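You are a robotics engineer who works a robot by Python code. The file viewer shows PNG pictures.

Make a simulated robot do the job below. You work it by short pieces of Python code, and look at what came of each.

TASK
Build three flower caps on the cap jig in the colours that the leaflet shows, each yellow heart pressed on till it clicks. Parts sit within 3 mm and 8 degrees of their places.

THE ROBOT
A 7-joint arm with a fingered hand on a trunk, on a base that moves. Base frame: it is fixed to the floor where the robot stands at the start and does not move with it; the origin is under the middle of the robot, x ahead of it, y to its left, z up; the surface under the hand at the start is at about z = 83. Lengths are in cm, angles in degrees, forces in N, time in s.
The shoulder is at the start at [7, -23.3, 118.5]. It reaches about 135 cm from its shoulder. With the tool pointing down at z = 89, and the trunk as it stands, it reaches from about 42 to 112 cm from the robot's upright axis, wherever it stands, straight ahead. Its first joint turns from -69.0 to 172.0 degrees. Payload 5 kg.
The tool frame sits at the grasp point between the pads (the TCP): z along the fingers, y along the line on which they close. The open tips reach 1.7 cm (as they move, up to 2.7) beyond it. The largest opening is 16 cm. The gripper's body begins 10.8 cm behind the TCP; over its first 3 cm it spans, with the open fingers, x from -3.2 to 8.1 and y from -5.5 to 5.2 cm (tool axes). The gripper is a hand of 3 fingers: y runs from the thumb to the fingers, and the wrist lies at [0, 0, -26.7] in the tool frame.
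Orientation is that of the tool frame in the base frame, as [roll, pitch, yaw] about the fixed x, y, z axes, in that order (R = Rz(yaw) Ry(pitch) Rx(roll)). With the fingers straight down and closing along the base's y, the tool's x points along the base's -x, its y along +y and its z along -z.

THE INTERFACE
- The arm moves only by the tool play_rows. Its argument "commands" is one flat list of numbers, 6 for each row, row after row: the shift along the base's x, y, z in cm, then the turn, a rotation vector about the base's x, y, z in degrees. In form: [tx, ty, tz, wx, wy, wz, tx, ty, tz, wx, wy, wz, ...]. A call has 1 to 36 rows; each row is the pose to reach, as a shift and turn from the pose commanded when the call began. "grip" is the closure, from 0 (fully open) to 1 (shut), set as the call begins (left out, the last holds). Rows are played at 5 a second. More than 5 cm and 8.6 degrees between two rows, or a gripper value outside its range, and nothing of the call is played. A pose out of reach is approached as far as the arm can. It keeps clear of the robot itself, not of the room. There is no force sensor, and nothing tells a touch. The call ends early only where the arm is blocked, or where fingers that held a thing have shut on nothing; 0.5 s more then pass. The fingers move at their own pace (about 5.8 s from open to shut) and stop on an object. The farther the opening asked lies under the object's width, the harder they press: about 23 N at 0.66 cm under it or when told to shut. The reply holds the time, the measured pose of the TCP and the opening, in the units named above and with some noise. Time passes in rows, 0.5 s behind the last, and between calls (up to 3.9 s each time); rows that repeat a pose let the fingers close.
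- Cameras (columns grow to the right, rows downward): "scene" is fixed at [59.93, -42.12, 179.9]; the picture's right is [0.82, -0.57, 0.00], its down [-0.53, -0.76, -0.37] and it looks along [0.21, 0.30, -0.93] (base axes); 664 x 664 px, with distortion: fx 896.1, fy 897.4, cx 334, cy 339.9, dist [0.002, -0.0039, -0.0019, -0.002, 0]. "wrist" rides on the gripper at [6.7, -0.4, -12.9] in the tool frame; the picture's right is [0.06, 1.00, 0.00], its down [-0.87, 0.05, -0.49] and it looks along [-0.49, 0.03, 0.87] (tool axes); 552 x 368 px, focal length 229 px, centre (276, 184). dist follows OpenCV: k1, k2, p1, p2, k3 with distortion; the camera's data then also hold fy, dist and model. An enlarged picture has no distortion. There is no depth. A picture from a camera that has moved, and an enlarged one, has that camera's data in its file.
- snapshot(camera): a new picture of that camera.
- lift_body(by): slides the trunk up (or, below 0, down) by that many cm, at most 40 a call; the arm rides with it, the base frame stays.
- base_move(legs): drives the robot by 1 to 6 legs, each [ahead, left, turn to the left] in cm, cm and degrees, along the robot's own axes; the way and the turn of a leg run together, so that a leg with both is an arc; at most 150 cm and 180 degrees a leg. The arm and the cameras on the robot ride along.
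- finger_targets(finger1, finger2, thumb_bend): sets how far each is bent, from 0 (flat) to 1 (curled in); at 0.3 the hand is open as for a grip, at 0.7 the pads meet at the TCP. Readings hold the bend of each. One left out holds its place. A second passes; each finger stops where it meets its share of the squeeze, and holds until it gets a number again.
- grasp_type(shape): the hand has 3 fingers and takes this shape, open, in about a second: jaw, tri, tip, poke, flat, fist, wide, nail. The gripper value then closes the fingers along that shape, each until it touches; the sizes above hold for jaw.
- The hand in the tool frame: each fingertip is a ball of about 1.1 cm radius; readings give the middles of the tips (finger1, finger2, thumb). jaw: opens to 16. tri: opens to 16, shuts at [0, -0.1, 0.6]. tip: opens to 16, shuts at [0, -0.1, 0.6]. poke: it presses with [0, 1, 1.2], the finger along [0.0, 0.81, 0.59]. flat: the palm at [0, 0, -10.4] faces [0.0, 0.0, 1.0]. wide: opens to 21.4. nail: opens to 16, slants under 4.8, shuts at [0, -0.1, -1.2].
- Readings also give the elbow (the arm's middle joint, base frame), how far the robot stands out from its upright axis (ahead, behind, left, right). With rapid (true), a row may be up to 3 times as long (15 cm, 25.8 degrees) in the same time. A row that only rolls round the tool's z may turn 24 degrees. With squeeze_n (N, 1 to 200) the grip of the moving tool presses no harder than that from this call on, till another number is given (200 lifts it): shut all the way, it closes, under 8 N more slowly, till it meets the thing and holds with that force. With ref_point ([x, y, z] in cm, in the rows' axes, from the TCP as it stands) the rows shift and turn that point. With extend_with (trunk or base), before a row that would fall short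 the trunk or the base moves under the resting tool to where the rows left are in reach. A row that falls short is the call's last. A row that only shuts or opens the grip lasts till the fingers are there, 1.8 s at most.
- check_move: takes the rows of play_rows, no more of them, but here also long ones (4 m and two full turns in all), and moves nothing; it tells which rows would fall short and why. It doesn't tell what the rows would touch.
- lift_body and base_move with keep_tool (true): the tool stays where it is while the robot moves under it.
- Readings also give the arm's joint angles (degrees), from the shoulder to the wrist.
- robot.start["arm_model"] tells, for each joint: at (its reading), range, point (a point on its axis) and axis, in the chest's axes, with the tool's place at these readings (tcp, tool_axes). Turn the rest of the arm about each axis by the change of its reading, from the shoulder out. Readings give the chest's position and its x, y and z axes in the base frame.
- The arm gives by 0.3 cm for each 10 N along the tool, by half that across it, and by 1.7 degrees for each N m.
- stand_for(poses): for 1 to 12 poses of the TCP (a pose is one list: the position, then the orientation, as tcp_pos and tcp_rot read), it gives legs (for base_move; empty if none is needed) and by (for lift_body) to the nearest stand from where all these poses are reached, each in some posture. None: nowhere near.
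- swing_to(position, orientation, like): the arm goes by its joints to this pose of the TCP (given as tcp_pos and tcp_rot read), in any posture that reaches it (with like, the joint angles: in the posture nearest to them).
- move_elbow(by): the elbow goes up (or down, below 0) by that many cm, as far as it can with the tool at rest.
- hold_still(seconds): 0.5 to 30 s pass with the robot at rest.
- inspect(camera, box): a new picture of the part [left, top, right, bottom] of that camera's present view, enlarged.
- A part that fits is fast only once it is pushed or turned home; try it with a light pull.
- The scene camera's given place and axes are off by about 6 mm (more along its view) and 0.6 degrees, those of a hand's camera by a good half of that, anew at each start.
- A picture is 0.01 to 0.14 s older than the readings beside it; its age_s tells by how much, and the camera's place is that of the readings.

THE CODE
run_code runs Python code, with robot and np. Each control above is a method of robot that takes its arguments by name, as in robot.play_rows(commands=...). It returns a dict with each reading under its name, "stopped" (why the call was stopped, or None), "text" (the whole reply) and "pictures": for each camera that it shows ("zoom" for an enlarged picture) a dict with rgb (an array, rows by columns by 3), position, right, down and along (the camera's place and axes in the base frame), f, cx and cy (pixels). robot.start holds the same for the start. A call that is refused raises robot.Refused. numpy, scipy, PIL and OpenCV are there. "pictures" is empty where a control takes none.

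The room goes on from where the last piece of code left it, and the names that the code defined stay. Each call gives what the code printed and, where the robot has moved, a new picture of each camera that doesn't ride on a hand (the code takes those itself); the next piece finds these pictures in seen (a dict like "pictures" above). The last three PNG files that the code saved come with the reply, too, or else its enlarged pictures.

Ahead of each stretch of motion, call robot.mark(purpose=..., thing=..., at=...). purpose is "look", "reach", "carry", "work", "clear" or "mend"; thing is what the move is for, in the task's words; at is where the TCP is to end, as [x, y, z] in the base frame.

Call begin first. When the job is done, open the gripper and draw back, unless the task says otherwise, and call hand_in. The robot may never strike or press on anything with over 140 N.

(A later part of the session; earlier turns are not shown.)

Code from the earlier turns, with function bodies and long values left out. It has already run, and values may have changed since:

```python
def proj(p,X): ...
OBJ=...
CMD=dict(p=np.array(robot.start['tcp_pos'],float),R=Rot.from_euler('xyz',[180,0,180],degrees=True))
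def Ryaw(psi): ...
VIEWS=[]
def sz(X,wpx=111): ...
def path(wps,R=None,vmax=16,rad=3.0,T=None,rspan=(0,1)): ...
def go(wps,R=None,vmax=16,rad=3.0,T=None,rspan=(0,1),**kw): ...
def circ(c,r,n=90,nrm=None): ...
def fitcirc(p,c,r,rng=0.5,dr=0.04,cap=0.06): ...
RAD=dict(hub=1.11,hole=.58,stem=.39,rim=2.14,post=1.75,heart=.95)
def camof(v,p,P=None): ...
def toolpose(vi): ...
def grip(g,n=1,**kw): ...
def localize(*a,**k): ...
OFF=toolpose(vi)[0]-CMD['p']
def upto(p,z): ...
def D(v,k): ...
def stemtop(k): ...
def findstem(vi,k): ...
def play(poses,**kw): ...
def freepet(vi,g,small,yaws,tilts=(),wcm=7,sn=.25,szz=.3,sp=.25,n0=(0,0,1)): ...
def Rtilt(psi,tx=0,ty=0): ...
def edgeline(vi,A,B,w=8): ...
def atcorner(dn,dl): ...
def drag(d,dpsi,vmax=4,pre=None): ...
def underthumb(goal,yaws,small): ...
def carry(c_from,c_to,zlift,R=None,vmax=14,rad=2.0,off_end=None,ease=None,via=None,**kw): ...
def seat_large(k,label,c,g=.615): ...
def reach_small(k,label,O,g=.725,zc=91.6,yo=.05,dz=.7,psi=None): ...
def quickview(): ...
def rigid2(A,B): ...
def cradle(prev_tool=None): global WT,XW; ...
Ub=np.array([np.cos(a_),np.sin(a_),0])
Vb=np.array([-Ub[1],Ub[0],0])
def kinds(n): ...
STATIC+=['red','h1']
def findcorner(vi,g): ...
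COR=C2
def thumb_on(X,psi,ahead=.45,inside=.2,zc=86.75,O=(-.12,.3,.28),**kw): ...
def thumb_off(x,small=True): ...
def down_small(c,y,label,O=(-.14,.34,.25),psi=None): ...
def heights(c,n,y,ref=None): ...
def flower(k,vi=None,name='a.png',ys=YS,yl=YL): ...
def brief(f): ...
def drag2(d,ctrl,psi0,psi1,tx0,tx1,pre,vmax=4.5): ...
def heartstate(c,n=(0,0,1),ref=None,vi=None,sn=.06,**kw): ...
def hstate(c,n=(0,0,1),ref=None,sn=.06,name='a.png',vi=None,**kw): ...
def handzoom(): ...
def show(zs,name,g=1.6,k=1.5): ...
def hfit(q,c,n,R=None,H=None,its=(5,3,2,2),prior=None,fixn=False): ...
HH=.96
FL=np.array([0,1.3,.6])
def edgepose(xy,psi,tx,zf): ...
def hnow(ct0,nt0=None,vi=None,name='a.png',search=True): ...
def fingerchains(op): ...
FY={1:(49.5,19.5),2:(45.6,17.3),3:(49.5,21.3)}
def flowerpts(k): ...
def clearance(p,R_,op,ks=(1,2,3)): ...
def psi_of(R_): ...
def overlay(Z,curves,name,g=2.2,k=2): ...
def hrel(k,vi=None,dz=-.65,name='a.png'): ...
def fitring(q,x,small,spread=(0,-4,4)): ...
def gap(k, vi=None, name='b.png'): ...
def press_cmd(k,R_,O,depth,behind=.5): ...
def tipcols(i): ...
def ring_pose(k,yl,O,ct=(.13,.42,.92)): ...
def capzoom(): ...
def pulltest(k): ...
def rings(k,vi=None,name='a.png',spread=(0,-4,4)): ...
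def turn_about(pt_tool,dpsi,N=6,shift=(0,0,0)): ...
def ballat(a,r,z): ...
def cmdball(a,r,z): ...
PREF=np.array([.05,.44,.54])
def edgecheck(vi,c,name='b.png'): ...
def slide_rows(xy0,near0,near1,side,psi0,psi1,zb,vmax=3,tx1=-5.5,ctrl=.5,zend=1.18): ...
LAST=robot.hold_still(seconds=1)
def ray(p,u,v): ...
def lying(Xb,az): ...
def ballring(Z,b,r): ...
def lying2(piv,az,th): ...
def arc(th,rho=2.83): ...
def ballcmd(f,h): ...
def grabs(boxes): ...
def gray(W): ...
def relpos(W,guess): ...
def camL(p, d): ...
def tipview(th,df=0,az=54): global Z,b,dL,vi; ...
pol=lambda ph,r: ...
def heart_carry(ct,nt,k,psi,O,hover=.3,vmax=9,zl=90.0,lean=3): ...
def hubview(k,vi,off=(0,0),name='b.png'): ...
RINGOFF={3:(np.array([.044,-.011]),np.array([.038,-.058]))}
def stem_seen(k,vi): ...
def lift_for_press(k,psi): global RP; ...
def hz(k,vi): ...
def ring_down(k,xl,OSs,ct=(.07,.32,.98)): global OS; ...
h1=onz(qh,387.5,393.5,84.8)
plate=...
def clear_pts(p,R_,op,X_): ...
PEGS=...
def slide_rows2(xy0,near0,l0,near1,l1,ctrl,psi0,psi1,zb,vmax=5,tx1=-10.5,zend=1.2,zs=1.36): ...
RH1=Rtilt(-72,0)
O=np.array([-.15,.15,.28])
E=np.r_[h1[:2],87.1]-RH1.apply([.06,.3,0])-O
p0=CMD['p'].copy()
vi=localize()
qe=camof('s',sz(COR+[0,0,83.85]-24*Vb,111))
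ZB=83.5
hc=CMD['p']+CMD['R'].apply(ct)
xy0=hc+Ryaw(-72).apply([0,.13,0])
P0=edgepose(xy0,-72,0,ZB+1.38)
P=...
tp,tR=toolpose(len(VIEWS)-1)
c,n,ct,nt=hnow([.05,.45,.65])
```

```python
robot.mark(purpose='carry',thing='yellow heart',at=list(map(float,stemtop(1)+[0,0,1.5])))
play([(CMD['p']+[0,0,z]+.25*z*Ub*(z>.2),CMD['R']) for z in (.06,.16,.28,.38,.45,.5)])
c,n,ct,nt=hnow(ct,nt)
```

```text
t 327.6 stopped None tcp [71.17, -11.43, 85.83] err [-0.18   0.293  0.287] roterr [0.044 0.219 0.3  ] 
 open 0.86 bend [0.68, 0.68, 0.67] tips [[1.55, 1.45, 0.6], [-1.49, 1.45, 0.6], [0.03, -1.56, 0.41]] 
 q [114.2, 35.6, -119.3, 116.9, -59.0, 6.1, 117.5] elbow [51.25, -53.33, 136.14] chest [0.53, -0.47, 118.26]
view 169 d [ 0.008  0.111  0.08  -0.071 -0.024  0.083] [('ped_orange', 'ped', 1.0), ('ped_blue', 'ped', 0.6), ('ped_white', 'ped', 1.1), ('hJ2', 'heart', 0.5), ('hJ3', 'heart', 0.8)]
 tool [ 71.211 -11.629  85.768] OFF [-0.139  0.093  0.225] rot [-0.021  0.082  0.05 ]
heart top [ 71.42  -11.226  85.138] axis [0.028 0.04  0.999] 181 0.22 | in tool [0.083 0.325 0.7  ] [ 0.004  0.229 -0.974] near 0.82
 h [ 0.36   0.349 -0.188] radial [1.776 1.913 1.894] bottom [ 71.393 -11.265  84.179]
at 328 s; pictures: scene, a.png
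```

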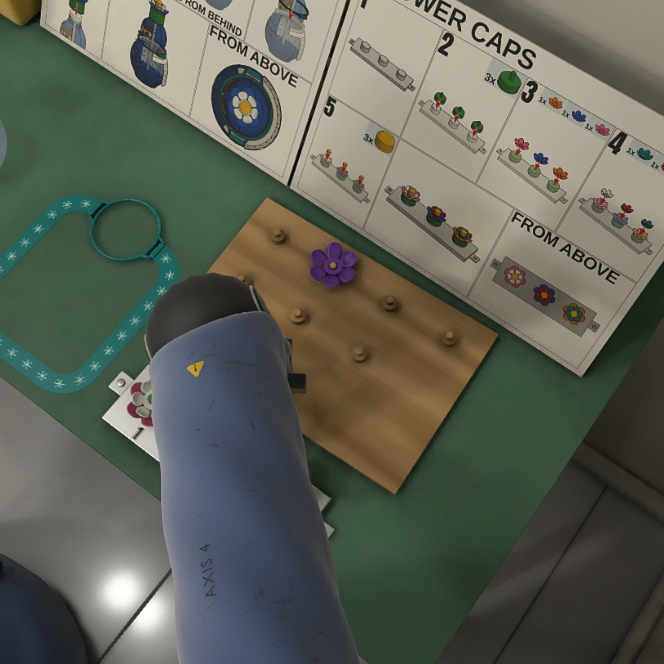

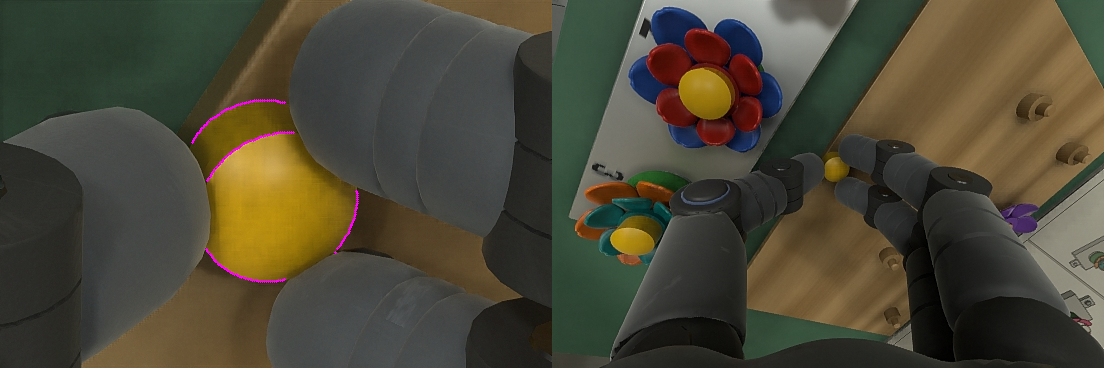

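```python
c,n,ct,nt=hnow(ct,nt)
edgecheck(len(VIEWS)-1,c)
print({k:LAST[k] for k in LAST if k not in('pictures','text')})
print(FL)
```

```text
view 170 d [ 0.006  0.112  0.081 -0.069 -0.022  0.084] [('ped_orange', 'ped', 1.0), ('ped_blue', 'ped', 0.5), ('ped_white', 'ped', 1.2), ('hJ2', 'heart', 0.5), ('hJ3', 'heart', 0.8)]
 tool [ 71.211 -11.63   85.767] OFF [-0.139  0.093  0.224] rot [-0.018  0.082  0.051]
heart top [ 71.42  -11.227  85.137] axis [0.028 0.04  0.999] 181 0.22 | in tool [0.083 0.325 0.7  ] [ 0.004  0.228 -0.974] near 0.81
 h [ 0.36   0.349 -0.187] radial [1.776 1.913 1.894] bottom [ 71.393 -11.265  84.178]
{'stopped': None, 'clock': 327.6, 'tcp_pos': [71.17, -11.43, 85.83], 'tcp_rot': [169.6, -0.2, 142.3], 'opening': 0.86, 'shape': 'jaw', 'bend': [0.68, 0.68, 0.67], 'fingertips': [[1.55, 1.45, 0.6], [-1.49, 1.45, 0.6], [0.03, -1.56, 0.41]], 'joint angles': [114.2, 35.6, -119.3, 116.9, -59.0, 6.1, 117.5], 'elbow': [51.25, -53.33, 136.14], "joints allow a turn about the tool's z of": [50.0, -290.0], 'trunk travel left (down, up)': [-57.5, 36.5], 'robot x, y, heading': [0.3, -0.26, 0.1], 'stands out': [76.8, 28.0, 28.0, 63.3], 'chest position': [0.53, -0.47, 118.26], 'chest axes': [[1.0, 0.0, -0.0045], [0.0, 1.0, 0.0036], [0.0045, -0.0036, 1.0]]}
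[0.  1.3 0.6]
at 328 s; pictures: a.png, b.png
```

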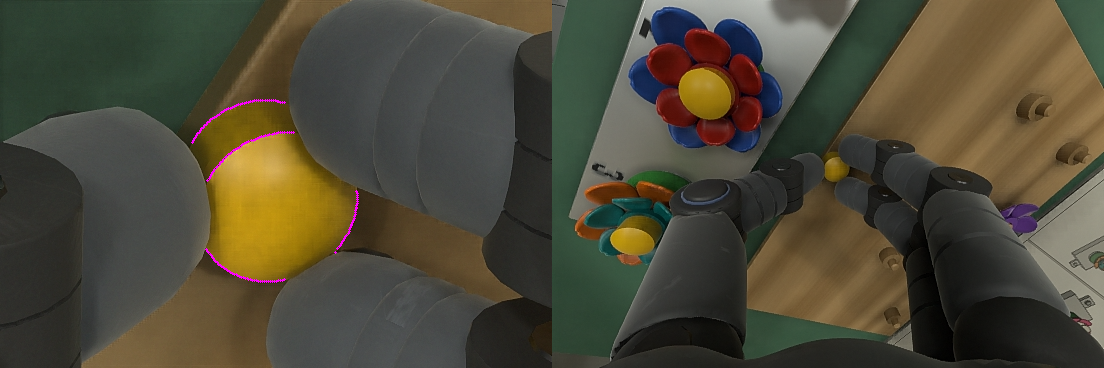

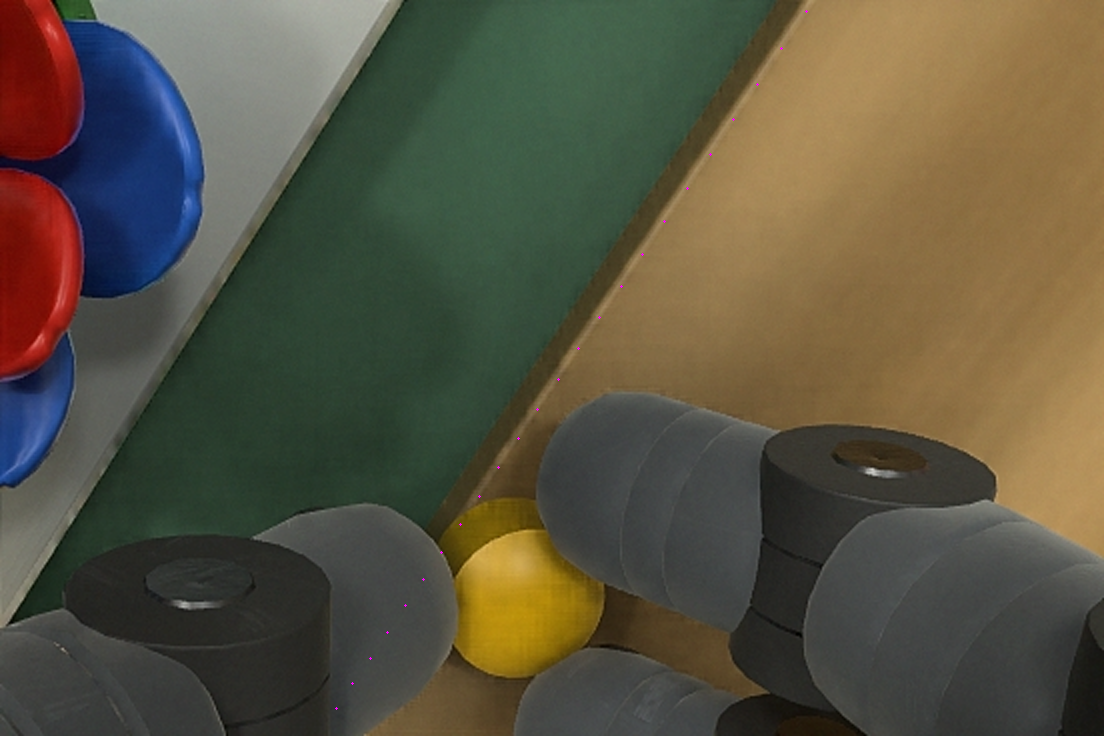

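```python
xy=(CMD['p']+CMD['R'].apply(PREF))[:2]
p1,R1=edgepose(xy,-38,-11.5,ZB+1.14)
print(p1,CMD['p'],clearance(p1+OFF,R1,1.7),clear_pts(p1+OFF,R1,1.7,plate))
robot.mark(purpose='mend',thing='yellow heart',at=[float(v) for v in p1])
p0=CMD['p'].copy()
play([(p0-[0,0,z],CMD['R']) for z in (.15,.35,.47)])
play([(CMD['p'].copy(),CMD['R']),(p1,R1)],grip=.895)
c,n,ct,nt=hnow(ct,nt)
edgecheck(len(VIEWS)-1,c)
print(LAST['opening'],LAST['fingertips'])
```

```text
[ 71.345 -11.729  84.969] [ 71.35  -11.723  85.543] [0.77 5.22 6.8 ] [0.53 3.85 5.47]
t 328.4 stopped None tcp [71.03, -11.66, 85.46] err [-0.32   0.063  0.387] roterr [0.044 0.219 0.3  ] 
 open 0.86 bend [0.68, 0.68, 0.67] tips [[1.55, 1.45, 0.6], [-1.49, 1.45, 0.6], [0.03, -1.56, 0.41]] 
 q [113.9, 35.7, -119.4, 116.9, -58.9, 5.7, 117.4] elbow [51.2, -53.45, 136.14] chest [0.52, -0.47, 118.27]
t 329.8 stopped None tcp [71.14, -11.63, 85.4] err [-0.205  0.099  0.431] roterr [-0.263 -0.175  0.2  ] 
 open 1.43 bend [0.66, 0.66, 0.66] tips [[1.52, 1.8, 0.56], [-1.56, 1.8, 0.66], [0.02, -1.95, 0.46]] 
 q [113.9, 36.1, -119.9, 117.5, -57.8, 4.5, 117.4] elbow [50.96, -53.56, 136.01] chest [0.44, -0.47, 118.45]
view 171 d [ 0.006 -0.015  0.086 -0.052 -0.102  0.067] [('ped_orange', 'ped', 1.0), ('ped_blue', 'ped', 0.5), ('ped_white', 'ped', 1.1), ('hJ2', 'heart', 0.5), ('hJ3', 'heart', 0.9)]
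 tool [ 71.178 -11.762  85.307] OFF [-0.167 -0.033  0.339] rot [-0.18  -0.252  0.044]
heart top [ 71.348 -11.33   84.774] axis [0.001 0.001 1.   ] 330 0.21 | in tool [0.135 0.33  0.611] [-0.006  0.201 -0.979] near 0.75
 h [ 0.299  0.316 -0.301] radial [1.984 2.175 2.27 ] bottom [ 71.347 -11.331  83.814]
1.43 [[1.52, 1.8, 0.56], [-1.56, 1.8, 0.66], [0.02, -1.95, 0.46]]
at 330 s; pictures: scene, a.png, b.png
```

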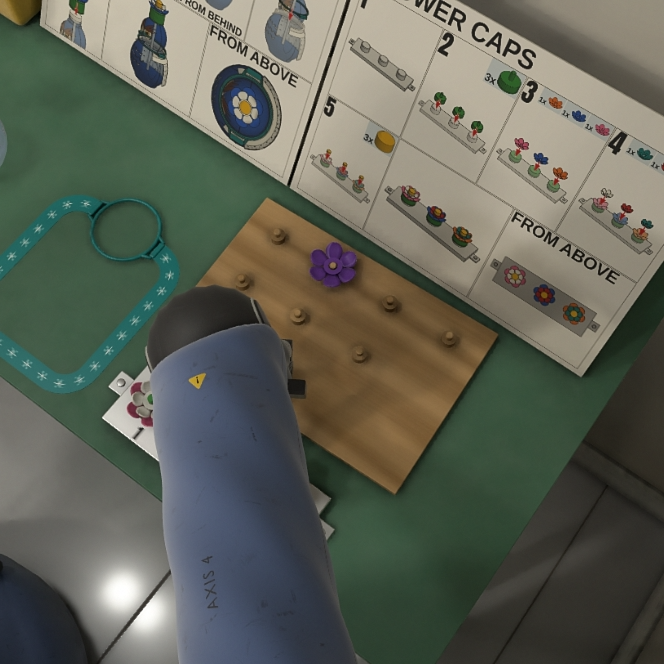

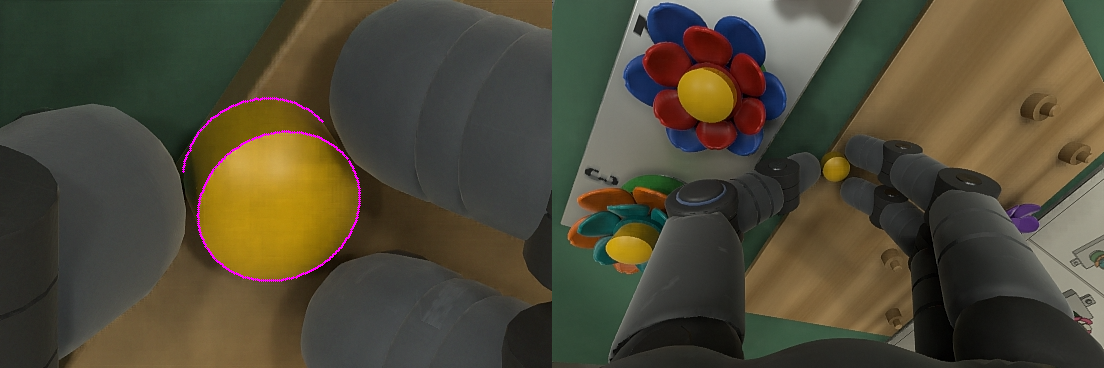

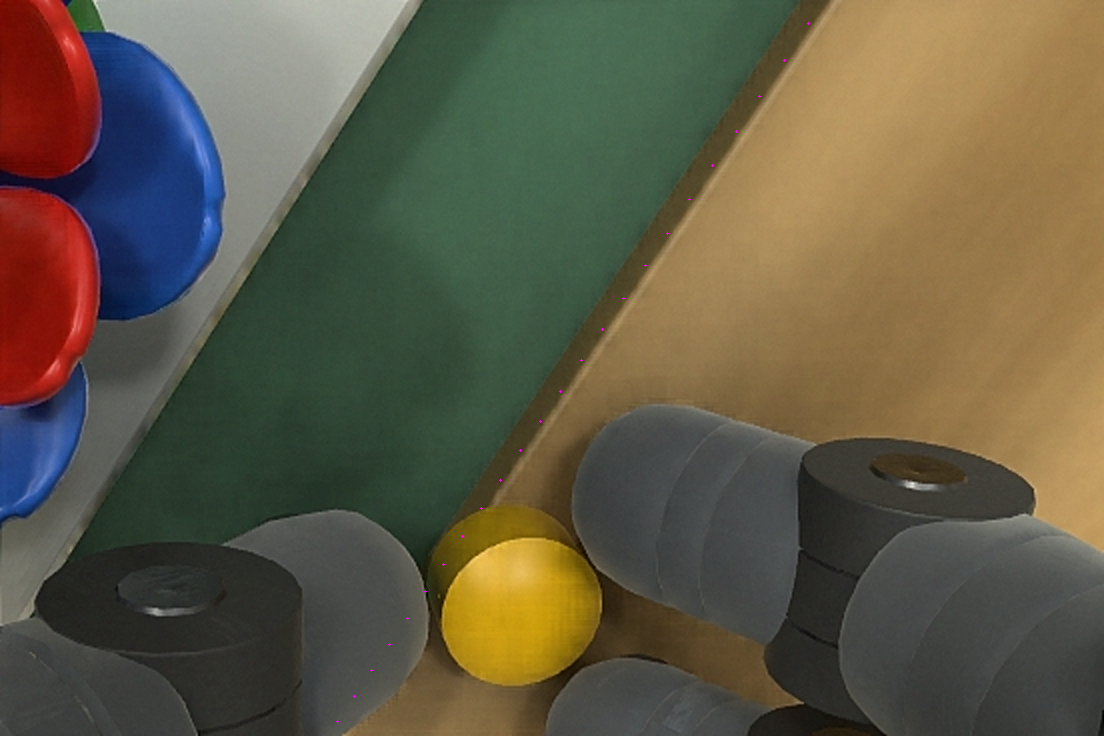

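```python
robot.mark(purpose='reach',thing='yellow heart',at=[float(v) for v in CMD['p']])
grip(.975,squeeze_n=3.2)
c,n,ct,nt=hnow(ct,nt)
```

```text
t 330.6 stopped None tcp [71.18, -11.59, 85.44] err [-0.165  0.139  0.471] roterr [ 0.096 -0.202  0.   ] 
 open 0.91 bend [0.67, 0.68, 0.68] tips [[1.52, 1.61, 0.7], [-1.47, 1.5, 0.66], [-0.04, -1.5, 0.51]] 
 q [113.9, 36.2, -119.8, 117.5, -57.7, 4.5, 117.4] elbow [50.76, -53.74, 136.01] chest [0.46, -0.44, 118.42]
view 172 d [-0.073  0.069  0.052 -0.133 -0.078  0.187] [('ped_orange', 'ped', 1.0), ('ped_blue', 'ped', 0.5), ('ped_white', 'ped', 1.1), ('hJ2', 'heart', 0.5), ('hJ3', 'heart', 0.8)]
 tool [ 71.228 -11.71   85.342] OFF [-0.117  0.018  0.373] rot [-0.025 -0.284  0.005]
heart top [ 71.506 -11.185  84.8  ] axis [0.012 0.026 1.   ] 211 0.27 | in tool [0.107 0.463 0.649] [ 0.003  0.23  -0.973] near 0.93
 h [ 0.314  0.281 -0.258] radial [1.777 1.892 1.959] bottom [ 71.494 -11.21   83.84 ]
at 331 s; pictures: scene, a.png
```

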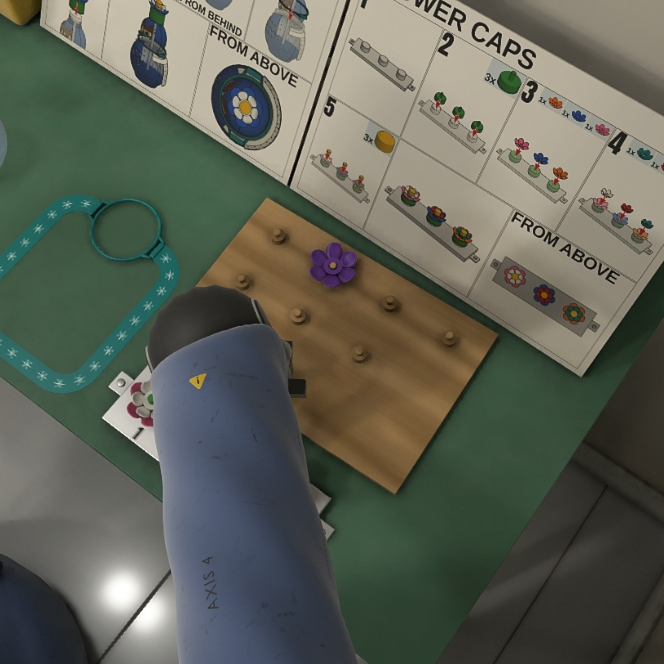

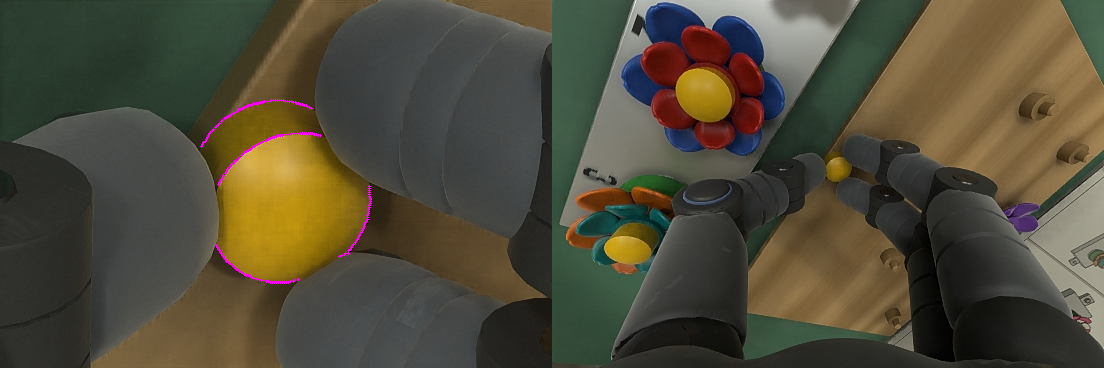

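```python
robot.mark(purpose='carry',thing='yellow heart',at=[float(v) for v in stemtop(1)+[0,0,1.5]])
p0=CMD['p'].copy()
play([(p0+[0,0,z],CMD['R']) for z in (.08,.25,.45,.6)])
c,n,ct,nt=hnow(ct,nt)
```

```text
t 331.7 stopped None tcp [71.13, -11.64, 85.9] err [-0.215  0.089  0.331] roterr [-0.263 -0.176  0.3  ] 
 open 0.83 bend [0.68, 0.68, 0.68] tips [[1.51, 1.48, 0.62], [-1.5, 1.31, 0.6], [-0.04, -1.5, 0.51]] 
 q [114.3, 36.2, -119.5, 117.5, -58.2, 5.0, 117.4] elbow [50.75, -53.86, 136.23] chest [0.47, -0.45, 118.42]
view 173 d [-0.053 -0.014  0.076 -0.08  -0.113  0.109] [('ped_orange', 'ped', 0.9), ('ped_blue', 'ped', 0.5), ('ped_white', 'ped', 1.1), ('hJ2', 'heart', 0.5), ('hJ3', 'heart', 0.8)]
 tool [ 71.249 -11.709  85.859] OFF [-0.096  0.02   0.29 ] rot [-0.175 -0.285  0.036]
heart top [ 71.506 -11.2    85.299] axis [0.015 0.035 0.999] 188 0.25 | in tool [0.114 0.437 0.66 ] [ 0.004  0.235 -0.972] near 0.92
 h [ 0.309  0.258 -0.253] radial [1.708 1.818 1.935] bottom [ 71.492 -11.233  84.34 ]
at 332 s; pictures: scene, a.png
```

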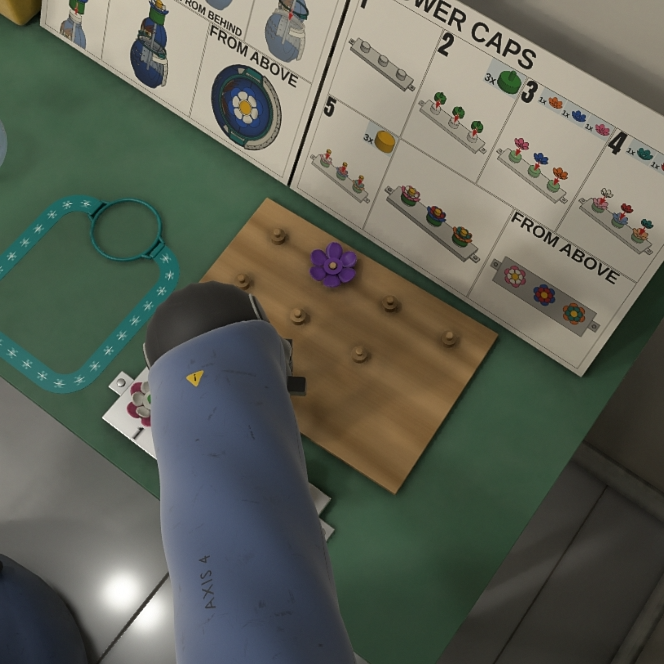

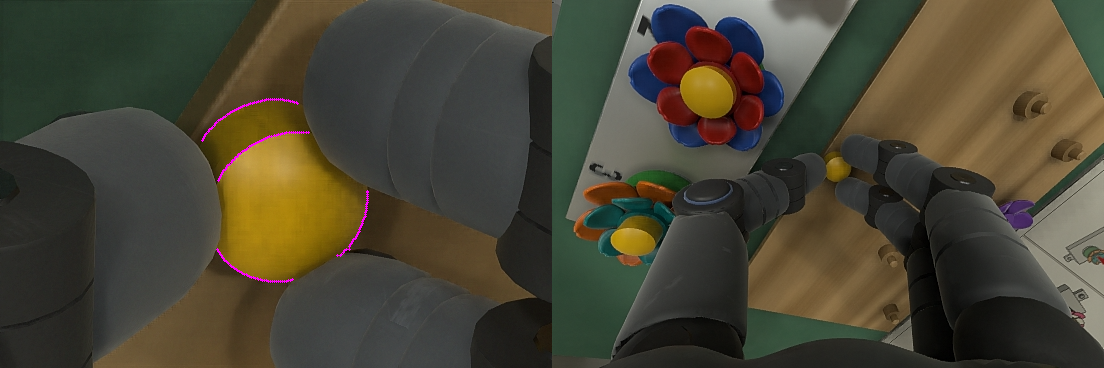

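```python
print(RINGOFF, STATIC, OBJ['capJ1'],OBJ['capJ2'],OBJ['capJ3'],FY)
O=np.array([-.17,.05,.28])
P=heart_carry(ct,nt,1,-40.5,O,hover=.25,vmax=8,zl=90.0)
for p,R_ in P: print(p,clearance(p+O,R_,.85))
```

```text
{3: (array([ 0.044, -0.011]), array([ 0.038, -0.058]))} ['purple', 'ped_orange', 'ped_pink', 'ped_blue', 'ped_teal', 'ped_white', 'capJ1', 'hJ2', 'hJ3'] [60.826 -5.021 86.637] [ 63.539 -13.155  86.644] [ 66.301 -21.189  86.674] {1: (49.5, 19.5), 2: (46.5, 18.0), 3: (np.float64(52.04514324114114), np.float64(22.07321482720318))}
[ 71.345 -11.729  85.748] [1.   4.58 6.24]
[ 71.345 -11.729  86.257] [1.12 4.45 6.14]
[ 71.345 -11.729  87.052] [1.38 4.34 6.06]
[ 71.345 -11.729  88.088] [1.84 4.36 6.08]
[ 71.342 -11.727  89.323] [2.54 4.63 6.28]
[ 71.002 -11.528  90.627] [3.15 4.95 6.46]
[ 69.861 -10.86   91.232] [2.91 4.71 5.99]
[ 68.512 -10.069  91.246] [2.25 4.35 5.05]
[67.144 -9.268 91.246] [2.08 3.87 4.34]
[65.795 -8.477 91.246] [1.91 2.98 3.98]
[64.502 -7.72  91.246] [2.3  2.47 3.77]
[63.305 -7.018 91.246] [1.96 2.1  2.98]
[62.24  -6.395 91.242] [1.6  1.88 2.44]
[61.351 -5.874 91.141] [1.44 1.78 2.11]
[60.782 -5.54  90.757] [1.21 1.56 1.65]
[60.768 -5.532 90.25 ] [0.75 1.13 1.22]
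[60.768 -5.532 90.07 ] [0.58 0.98 1.05]
[60.768 -5.532 89.94 ] [0.47 0.88 0.93]
[60.768 -5.532 89.87 ] [0.4  0.83 0.87]
at 332 s; pictures: none, as the robot has not moved
```

```python
print(VIEWS[-1].keys())
for vi,V in enumerate(VIEWS):
    if vi<60: continue
    try:
        W=camof(vi,V['W']);u,v=proj(W,stemtop(1)[None])[0]
        if 20<u<530 and 20<v<300: print(vi,int(u),int(v),np.round(np.linalg.norm(np.array(W['position'])-stemtop(1)),1),end=' | ')
    except Exception as e: pass
```

```text
dict_keys(['W', 'cmd', 'z'])
60 111 126 12.5 | 61 111 126 12.5 | 62 130 118 13.8 | 77 117 76 16.3 | 78 82 70 15.1 | 79 54 68 16.1 | 80 54 68 16.1 | 82 32 81 14.6 | 83 20 120 15.8 | 84 130 118 14.1 | 85 104 128 12.5 | 86 104 128 12.5 | 87 124 119 13.7 | 88 279 163 16.4 | 89 279 166 15.9 | 90 279 167 15.9 | 96 359 44 16.0 | 97 363 44 15.4 | 98 363 44 15.4 | 101 31 74 14.8 | 102 20 130 16.1 | 103 132 110 13.9 | 104 107 125 12.1 | 105 108 124 12.2 | 106 128 116 13.5 | 123 357 45 16.9 | 124 361 46 16.5 | 125 358 49 16.3 | 126 361 50 16.4 | 127 319 43 15.2 | 128 319 23 16.7 | 129 380 40 13.9 | 130 380 40 13.9 | 131 378 41 14.3 | 132 381 40 14.0 |
at 332 s; pictures: none, as the robot has not moved
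```

```python
hub=OBJ['capJ1']+[0,0,.98];A_=[];B_=[]
for vi in range(123,133):
    if 'capJ1' not in VIEWS[vi]['z']: continue
    Z7=camof(vi,VIEWS[vi]['z']['capJ1']);d=hub-np.array(Z7['position']);d/=d[2]
    f=fitcirc(Z7,stemtop(1),RAD['stem'],.2,.02)
    if not f: continue
    s=(f['c']-stemtop(1));s=(s-d*s[2])[:2]
    xs,Es=fitring(Z7,np.r_[hub,0,0,FY[1][1]],True);xl,El=fitring(Z7,np.r_[hub-[0,0,.6],0,0,FY[1][0]],False)
    a=(xs[:3]-hub);a=(a-d*a[2])[:2];b_=(xl[:3]-hub+[0,0,.6]);b_=(b_-d*b_[2])[:2]
    print(vi,'stem',s,f['n'],'small',a-s,len(Es),xs[5].round(1),'large',b_-s,len(El),xl[5].round(1),d)
    A_.append(a-s);B_.append(b_-s)
overlay(Z7,[(circ(f['c'],RAD['stem'],30),(255,0,255))],'a.png',1.7)
```

```text
123 stem [-0.002 -0.07 ] 60 small [-0.013  0.004] 122 19.5 large [0.025 0.003] 65 49.5 [-0.323 -0.43   1.   ]
124 stem [ 0.002 -0.047] 63 small [-0.011  0.015] 121 19.4 large [0.027 0.013] 71 49.4 [-0.339 -0.439  1.   ]
125 stem [0.025 0.003] 72 small [-0.01   0.012] 118 19.1 large [0.031 0.009] 72 49.0 [-0.339 -0.422  1.   ]
126 stem [ 0.001 -0.002] 117 small [-0.025 -0.003] 127 19.4 large [-0.006 -0.023] 68 49.0 [-0.127 -0.183  1.   ]
127 stem [ 0.001 -0.002] 120 small [-0.027 -0.004] 132 19.4 large [-0.021 -0.031] 73 49.3 [-0.01 -0.07  1.  ]
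128 stem [ 0.001 -0.001] 120 small [-0.028 -0.001] 94 19.4 large [-0.026 -0.02 ] 83 49.4 [ 0.032 -0.114  1.   ]
129 stem [ 0.002 -0.003] 106 small [-0.021  0.006] 118 19.3 large [ 0.006 -0.005] 85 49.1 [-0.199 -0.306  1.   ]
130 stem [ 0.002 -0.004] 111 small [-0.02   0.009] 115 19.3 large [ 0.006 -0.006] 83 49.1 [-0.199 -0.306  1.   ]
131 stem [ 0.003 -0.004] 110 small [-0.02   0.005] 121 19.3 large [ 0.004 -0.007] 85 49.1 [-0.198 -0.298  1.   ]
132 stem [ 0.001 -0.002] 103 small [-0.019  0.007] 120 19.3 large [ 0.008 -0.008] 87 49.1 [-0.202 -0.307  1.   ]
at 332 s; pictures: a.png
```

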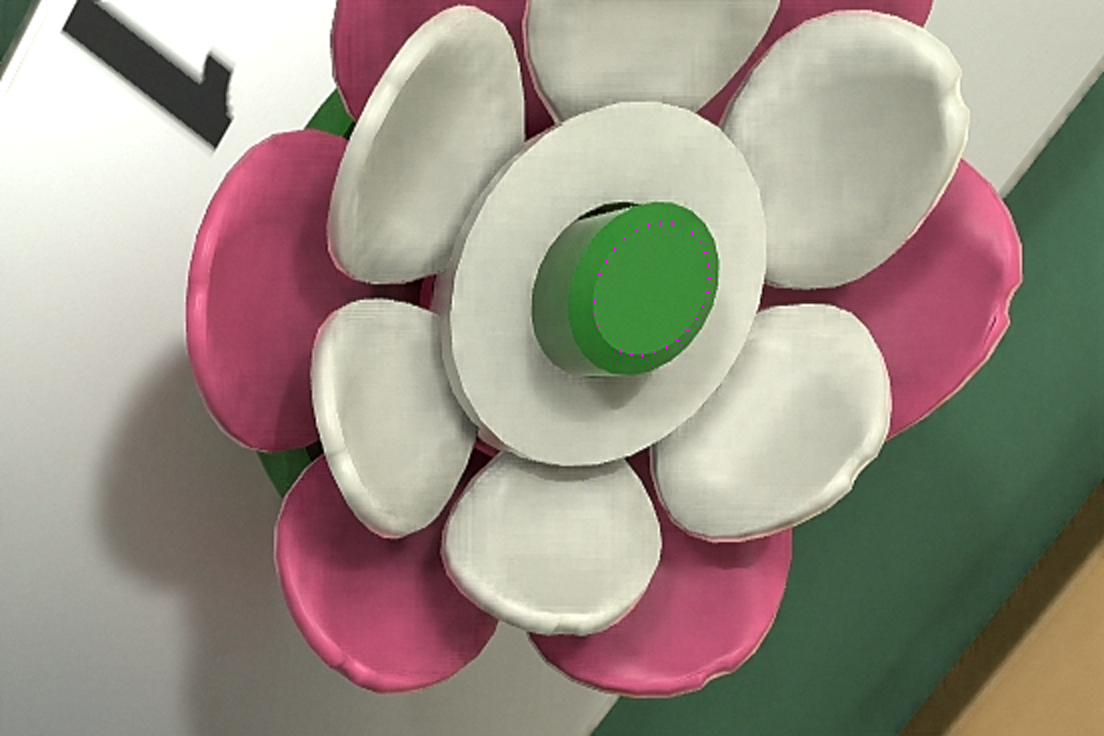

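```python
RINGOFF[1]=(np.array([-.022,.003]),np.array([-.003,-.012]))
robot.mark(purpose='carry',thing='yellow heart',at=[float(v) for v in P[-1][0]+O-[0,0,.4]])
play(P)
STATIC.remove('capJ1')
c,n,ct,nt=hnow(ct,nt)
vi=len(VIEWS)-1
print('bottom - stem',c-HH*n-stemtop(1))
print(stem_seen(1,vi)); hubview(1,vi)
```

```text
t 335.6 stopped None tcp [60.62, -5.61, 90.21] err [-0.148 -0.078  0.34 ] roterr [0.048 0.026 0.267] 
 open 0.83 bend [0.68, 0.68, 0.68] tips [[1.51, 1.48, 0.62], [-1.5, 1.31, 0.6], [-0.04, -1.5, 0.51]] 
 q [117.9, 32.3, -114.4, 129.6, -60.7, 5.1, 135.9] elbow [51.36, -50.14, 140.08] chest [0.45, -0.41, 118.53]
view 174 d [ 0.059  0.094  0.181 -0.089  0.042  0.017] [('ped_blue', 'ped', 0.4), ('ped_white', 'ped', 0.7), ('hJ2', 'heart', 0.3)]
 tool [60.66  -5.595 90.092] OFF [-0.108 -0.063  0.222] rot [ 0.029 -0.26   0.202]
heart top [60.928 -5.097 89.521] axis [0.037 0.036 0.999] 117 0.39 | in tool [0.113 0.437 0.665] [ 0.002  0.237 -0.972] near -6.65
 h [ 0.312  0.267 -0.25 ] radial [1.708 1.816 1.936] bottom [60.892 -5.132 88.562]
bottom - stem [ 0.066 -0.111  0.188]
stem shift by small [ 0.04  -0.064] -0.008483099389351878 [-0.005  0.003 19.5  ] 71 by large [ 0.053 -0.088] -0.6576053924156753 [-0.     0.009 49.309] 67
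[ 0.047 -0.076]
at 336 s; pictures: scene, a.png, b.png
```

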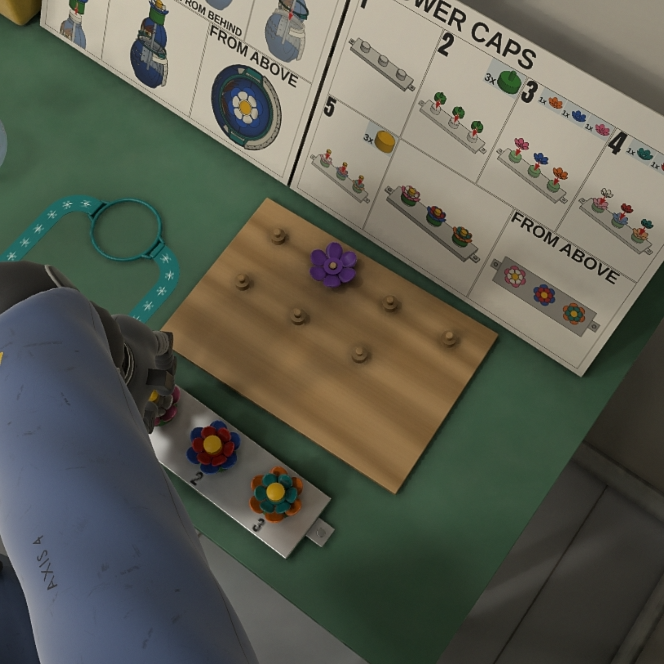

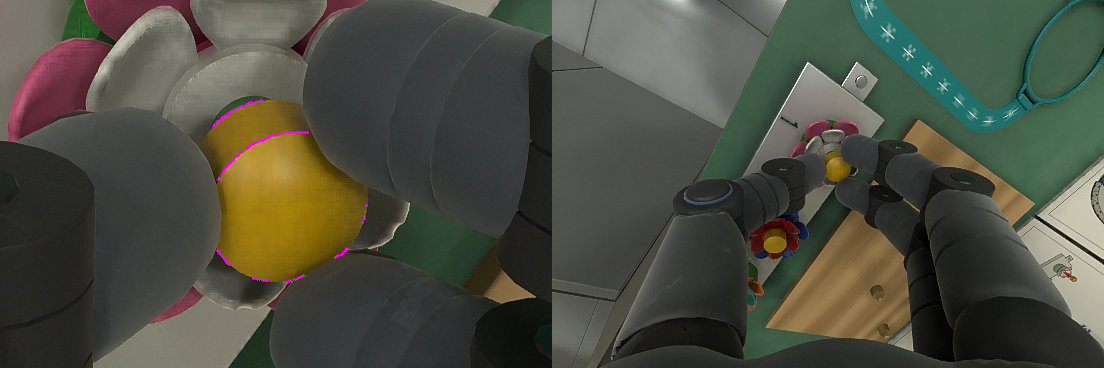

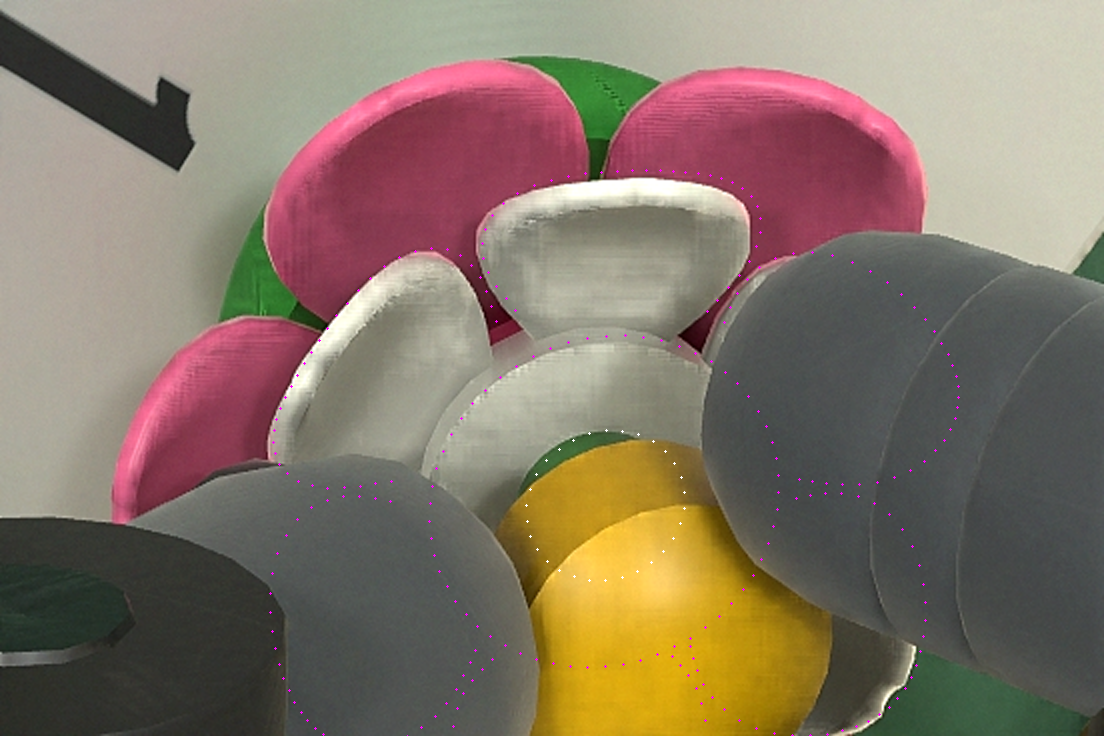

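```python
g=CMD['p']+[-.02,.035,-.39]
go([g+[0,0,.24],g],T=1)
c,n,ct,nt=hnow(ct,nt)
vi=len(VIEWS)-1
print('bottom - stem',c-HH*n-stemtop(1))
print(stem_seen(1,vi)); hubview(1,vi)
```

```text
t 337.0 stopped None tcp [60.44, -5.41, 89.84] err [-0.308  0.087  0.36 ] roterr [0.113 0.102 0.267] 
 open 0.84 bend [0.68, 0.68, 0.68] tips [[1.47, 1.51, 0.69], [-1.5, 1.31, 0.6], [-0.04, -1.5, 0.51]] 
 q [117.5, 32.1, -114.4, 129.5, -60.7, 4.8, 135.9] elbow [51.66, -50.1, 139.86] chest [0.43, -0.41, 118.54]
view 175 d [ 0.051  0.096  0.16  -0.162 -0.041  0.212] [('ped_blue', 'ped', 0.4), ('ped_white', 'ped', 0.5), ('hJ2', 'heart', 0.3)]
 tool [60.671 -5.466 89.725] OFF [-0.076  0.031  0.245] rot [ 0.04  -0.235  0.209]
heart top [60.947 -4.953 89.167] axis [0.049 0.043 0.998] 85 0.37 | in tool [0.116 0.455 0.656] [-0.003  0.25  -0.968] near -6.59
 h [ 0.314  0.272 -0.289] radial [1.712 1.809 1.948] bottom [60.9   -4.994 88.209]
bottom - stem [ 0.073  0.027 -0.165]
stem shift by small [ 0.105 -0.099] 0.14395502138040683 [-0.119 -0.125 19.598] 61 by large [ 0.095 -0.062] -0.6216369466375653 [-0.001  0.006 49.125] 61
[ 0.1  -0.08]
at 337 s; pictures: scene, a.png, b.png
```

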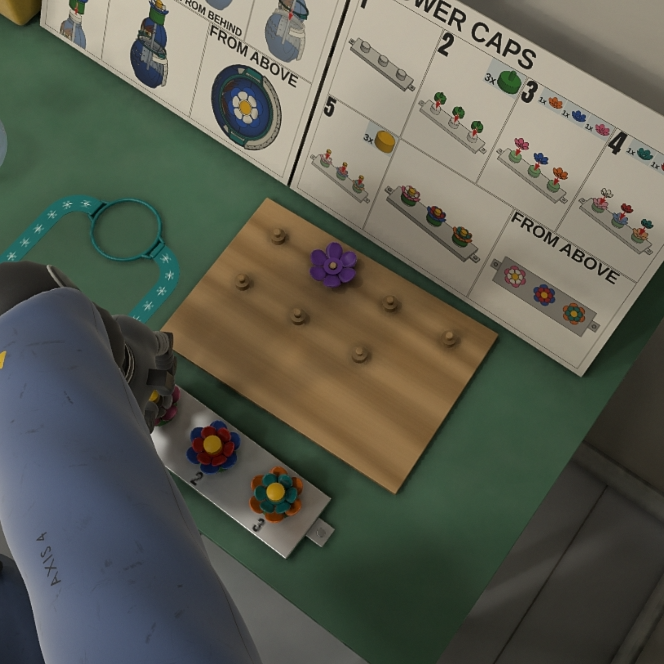

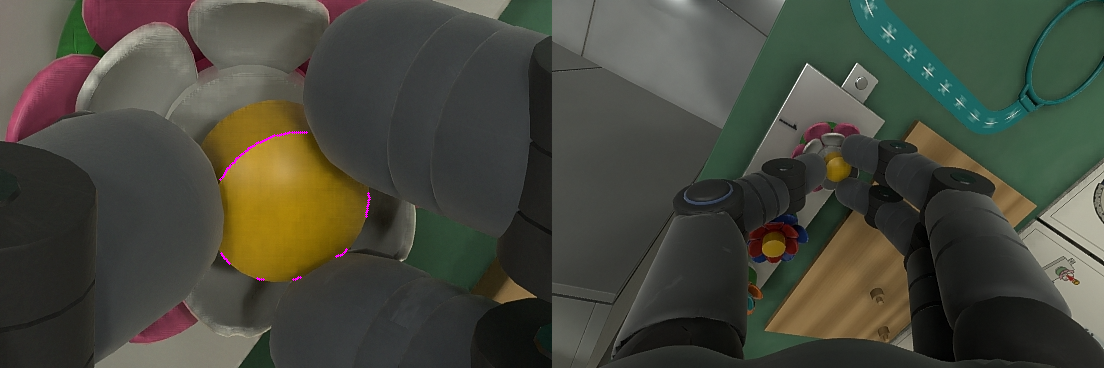

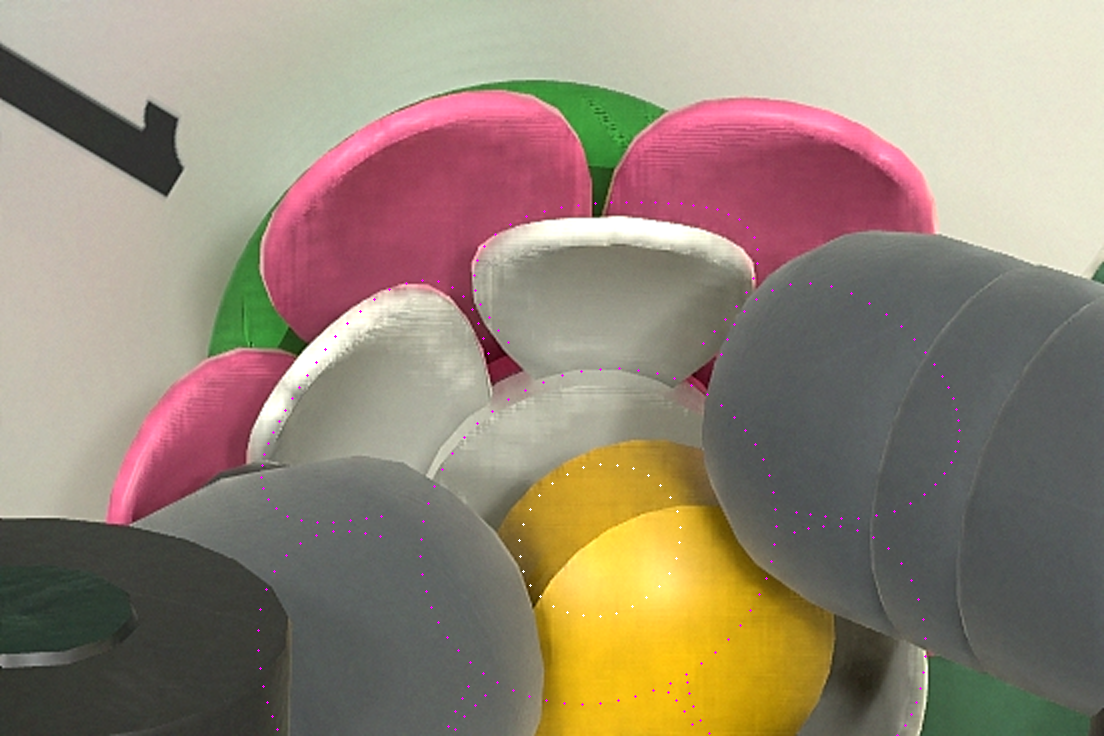

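```python
g=CMD['p']+[.01,-.07,0]
play([(g,CMD['R'])])
c,n,ct,nt=hnow(ct,nt)
vi=len(VIEWS)-1
e=c-HH*n-stemtop(1);s=stem_seen(1,vi);print('bottom - stem',e,'rel',e[:2]-s)
if np.linalg.norm(e[:2]-s)<.08:
    robot.mark(purpose='clear',thing='yellow heart',at=[float(v) for v in CMD['p']+OFF])
    grip(.895)
    vi=localize();c,n,xs,xl=hrel(1,vi)
hubview(1,vi)
```

```text
t 337.3 stopped None tcp [60.45, -5.43, 89.84] err [-0.308  0.137  0.36 ] roterr [0.113 0.102 0.267] 
 open 0.84 bend [0.68, 0.68, 0.68] tips [[1.47, 1.51, 0.69], [-1.5, 1.31, 0.6], [0.09, -1.33, 0.39]] 
 q [117.5, 32.1, -114.5, 129.5, -60.7, 4.8, 135.9] elbow [51.46, -50.4, 139.94] chest [0.43, -0.4, 118.54]
view 176 d [ 0.042  0.104  0.159 -0.146 -0.015  0.24 ] [('ped_blue', 'ped', 0.4), ('ped_white', 'ped', 0.4), ('hJ2', 'heart', 0.3)]
 tool [60.677 -5.503 89.716] OFF [-0.081  0.065  0.235] rot [ 0.068 -0.221  0.191]
heart top [60.961 -4.978 89.156] axis [0.057 0.052 0.997] 87 0.36 | in tool [0.117 0.469 0.66 ] [-0.003  0.261 -0.965] near -6.59
 h [ 0.326  0.282 -0.267] radial [1.701 1.802 1.795] bottom [60.906 -5.028 88.199]
stem shift by small [ 0.111 -0.111] 0.1637312490416747 [-0.117 -0.135 20.131] 56 by large [ 0.099 -0.071] -0.5989047945111565 [ 0.003 -0.002 49.313] 63
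bottom - stem [ 0.08  -0.007 -0.176] rel [-0.025  0.084]
at 337 s; pictures: scene, a.png, b.png
```

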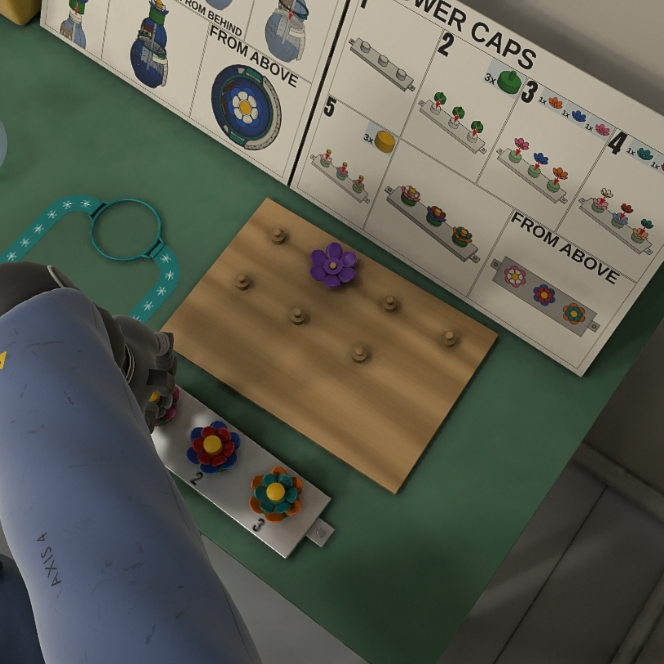

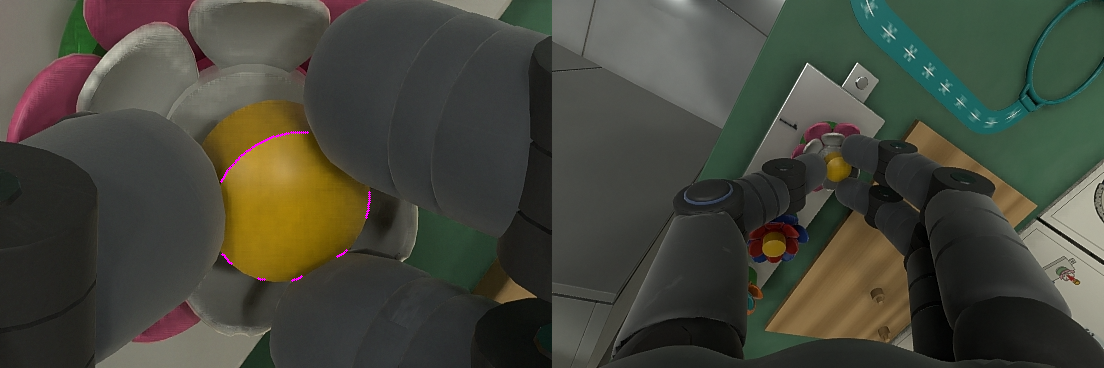

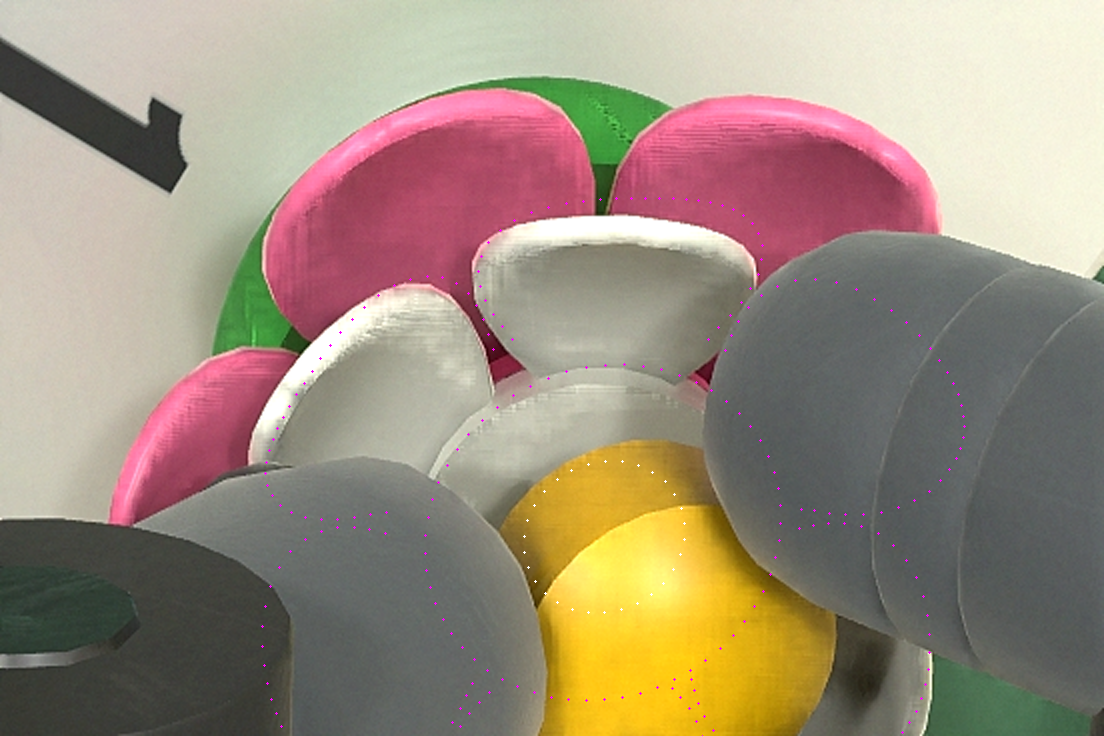

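```python
robot.mark(purpose='clear',thing='yellow heart',at=[float(v) for v in CMD['p']+OFF])
grip(.895)
vi=localize();c,n,xs,xl=hrel(1,vi)
hubview(1,vi)
```

```text
t 338.7 stopped None tcp [60.71, -5.61, 89.75] err [-0.048 -0.043  0.27 ] roterr [0.113 0.102 0.267] 
 open 1.82 bend [0.65, 0.66, 0.65] tips [[1.43, 1.98, 0.61], [-1.47, 1.85, 0.64], [0.01, -2.0, 0.46]] 
 q [117.5, 32.2, -114.5, 129.5, -60.7, 4.8, 135.8] elbow [51.46, -50.4, 139.94] chest [0.43, -0.4, 118.53]
view 177 d [ 0.041  0.068  0.057 -0.167  0.042  0.156] [('ped_blue', 'ped', 0.4), ('ped_white', 'ped', 0.4), ('hJ2', 'heart', 0.3)]
 tool [60.711 -5.567 89.644] OFF [-0.047 -0.     0.164] rot [ 0.067 -0.215  0.185]
heart bottom-stem [ 0.091 -0.083 -0.733] axis [-0.     0.005  1.   ] 118 0.39
small [ 0.041 -0.071  0.018] [ 0.009  0.004 20.866] 84  large [ 0.109 -0.106 -0.637] [-0.01   0.005 49.885] 66  heart bottom - hub [ 0.049 -0.013  0.006]
at 339 s; pictures: scene, a.png, b.png
```

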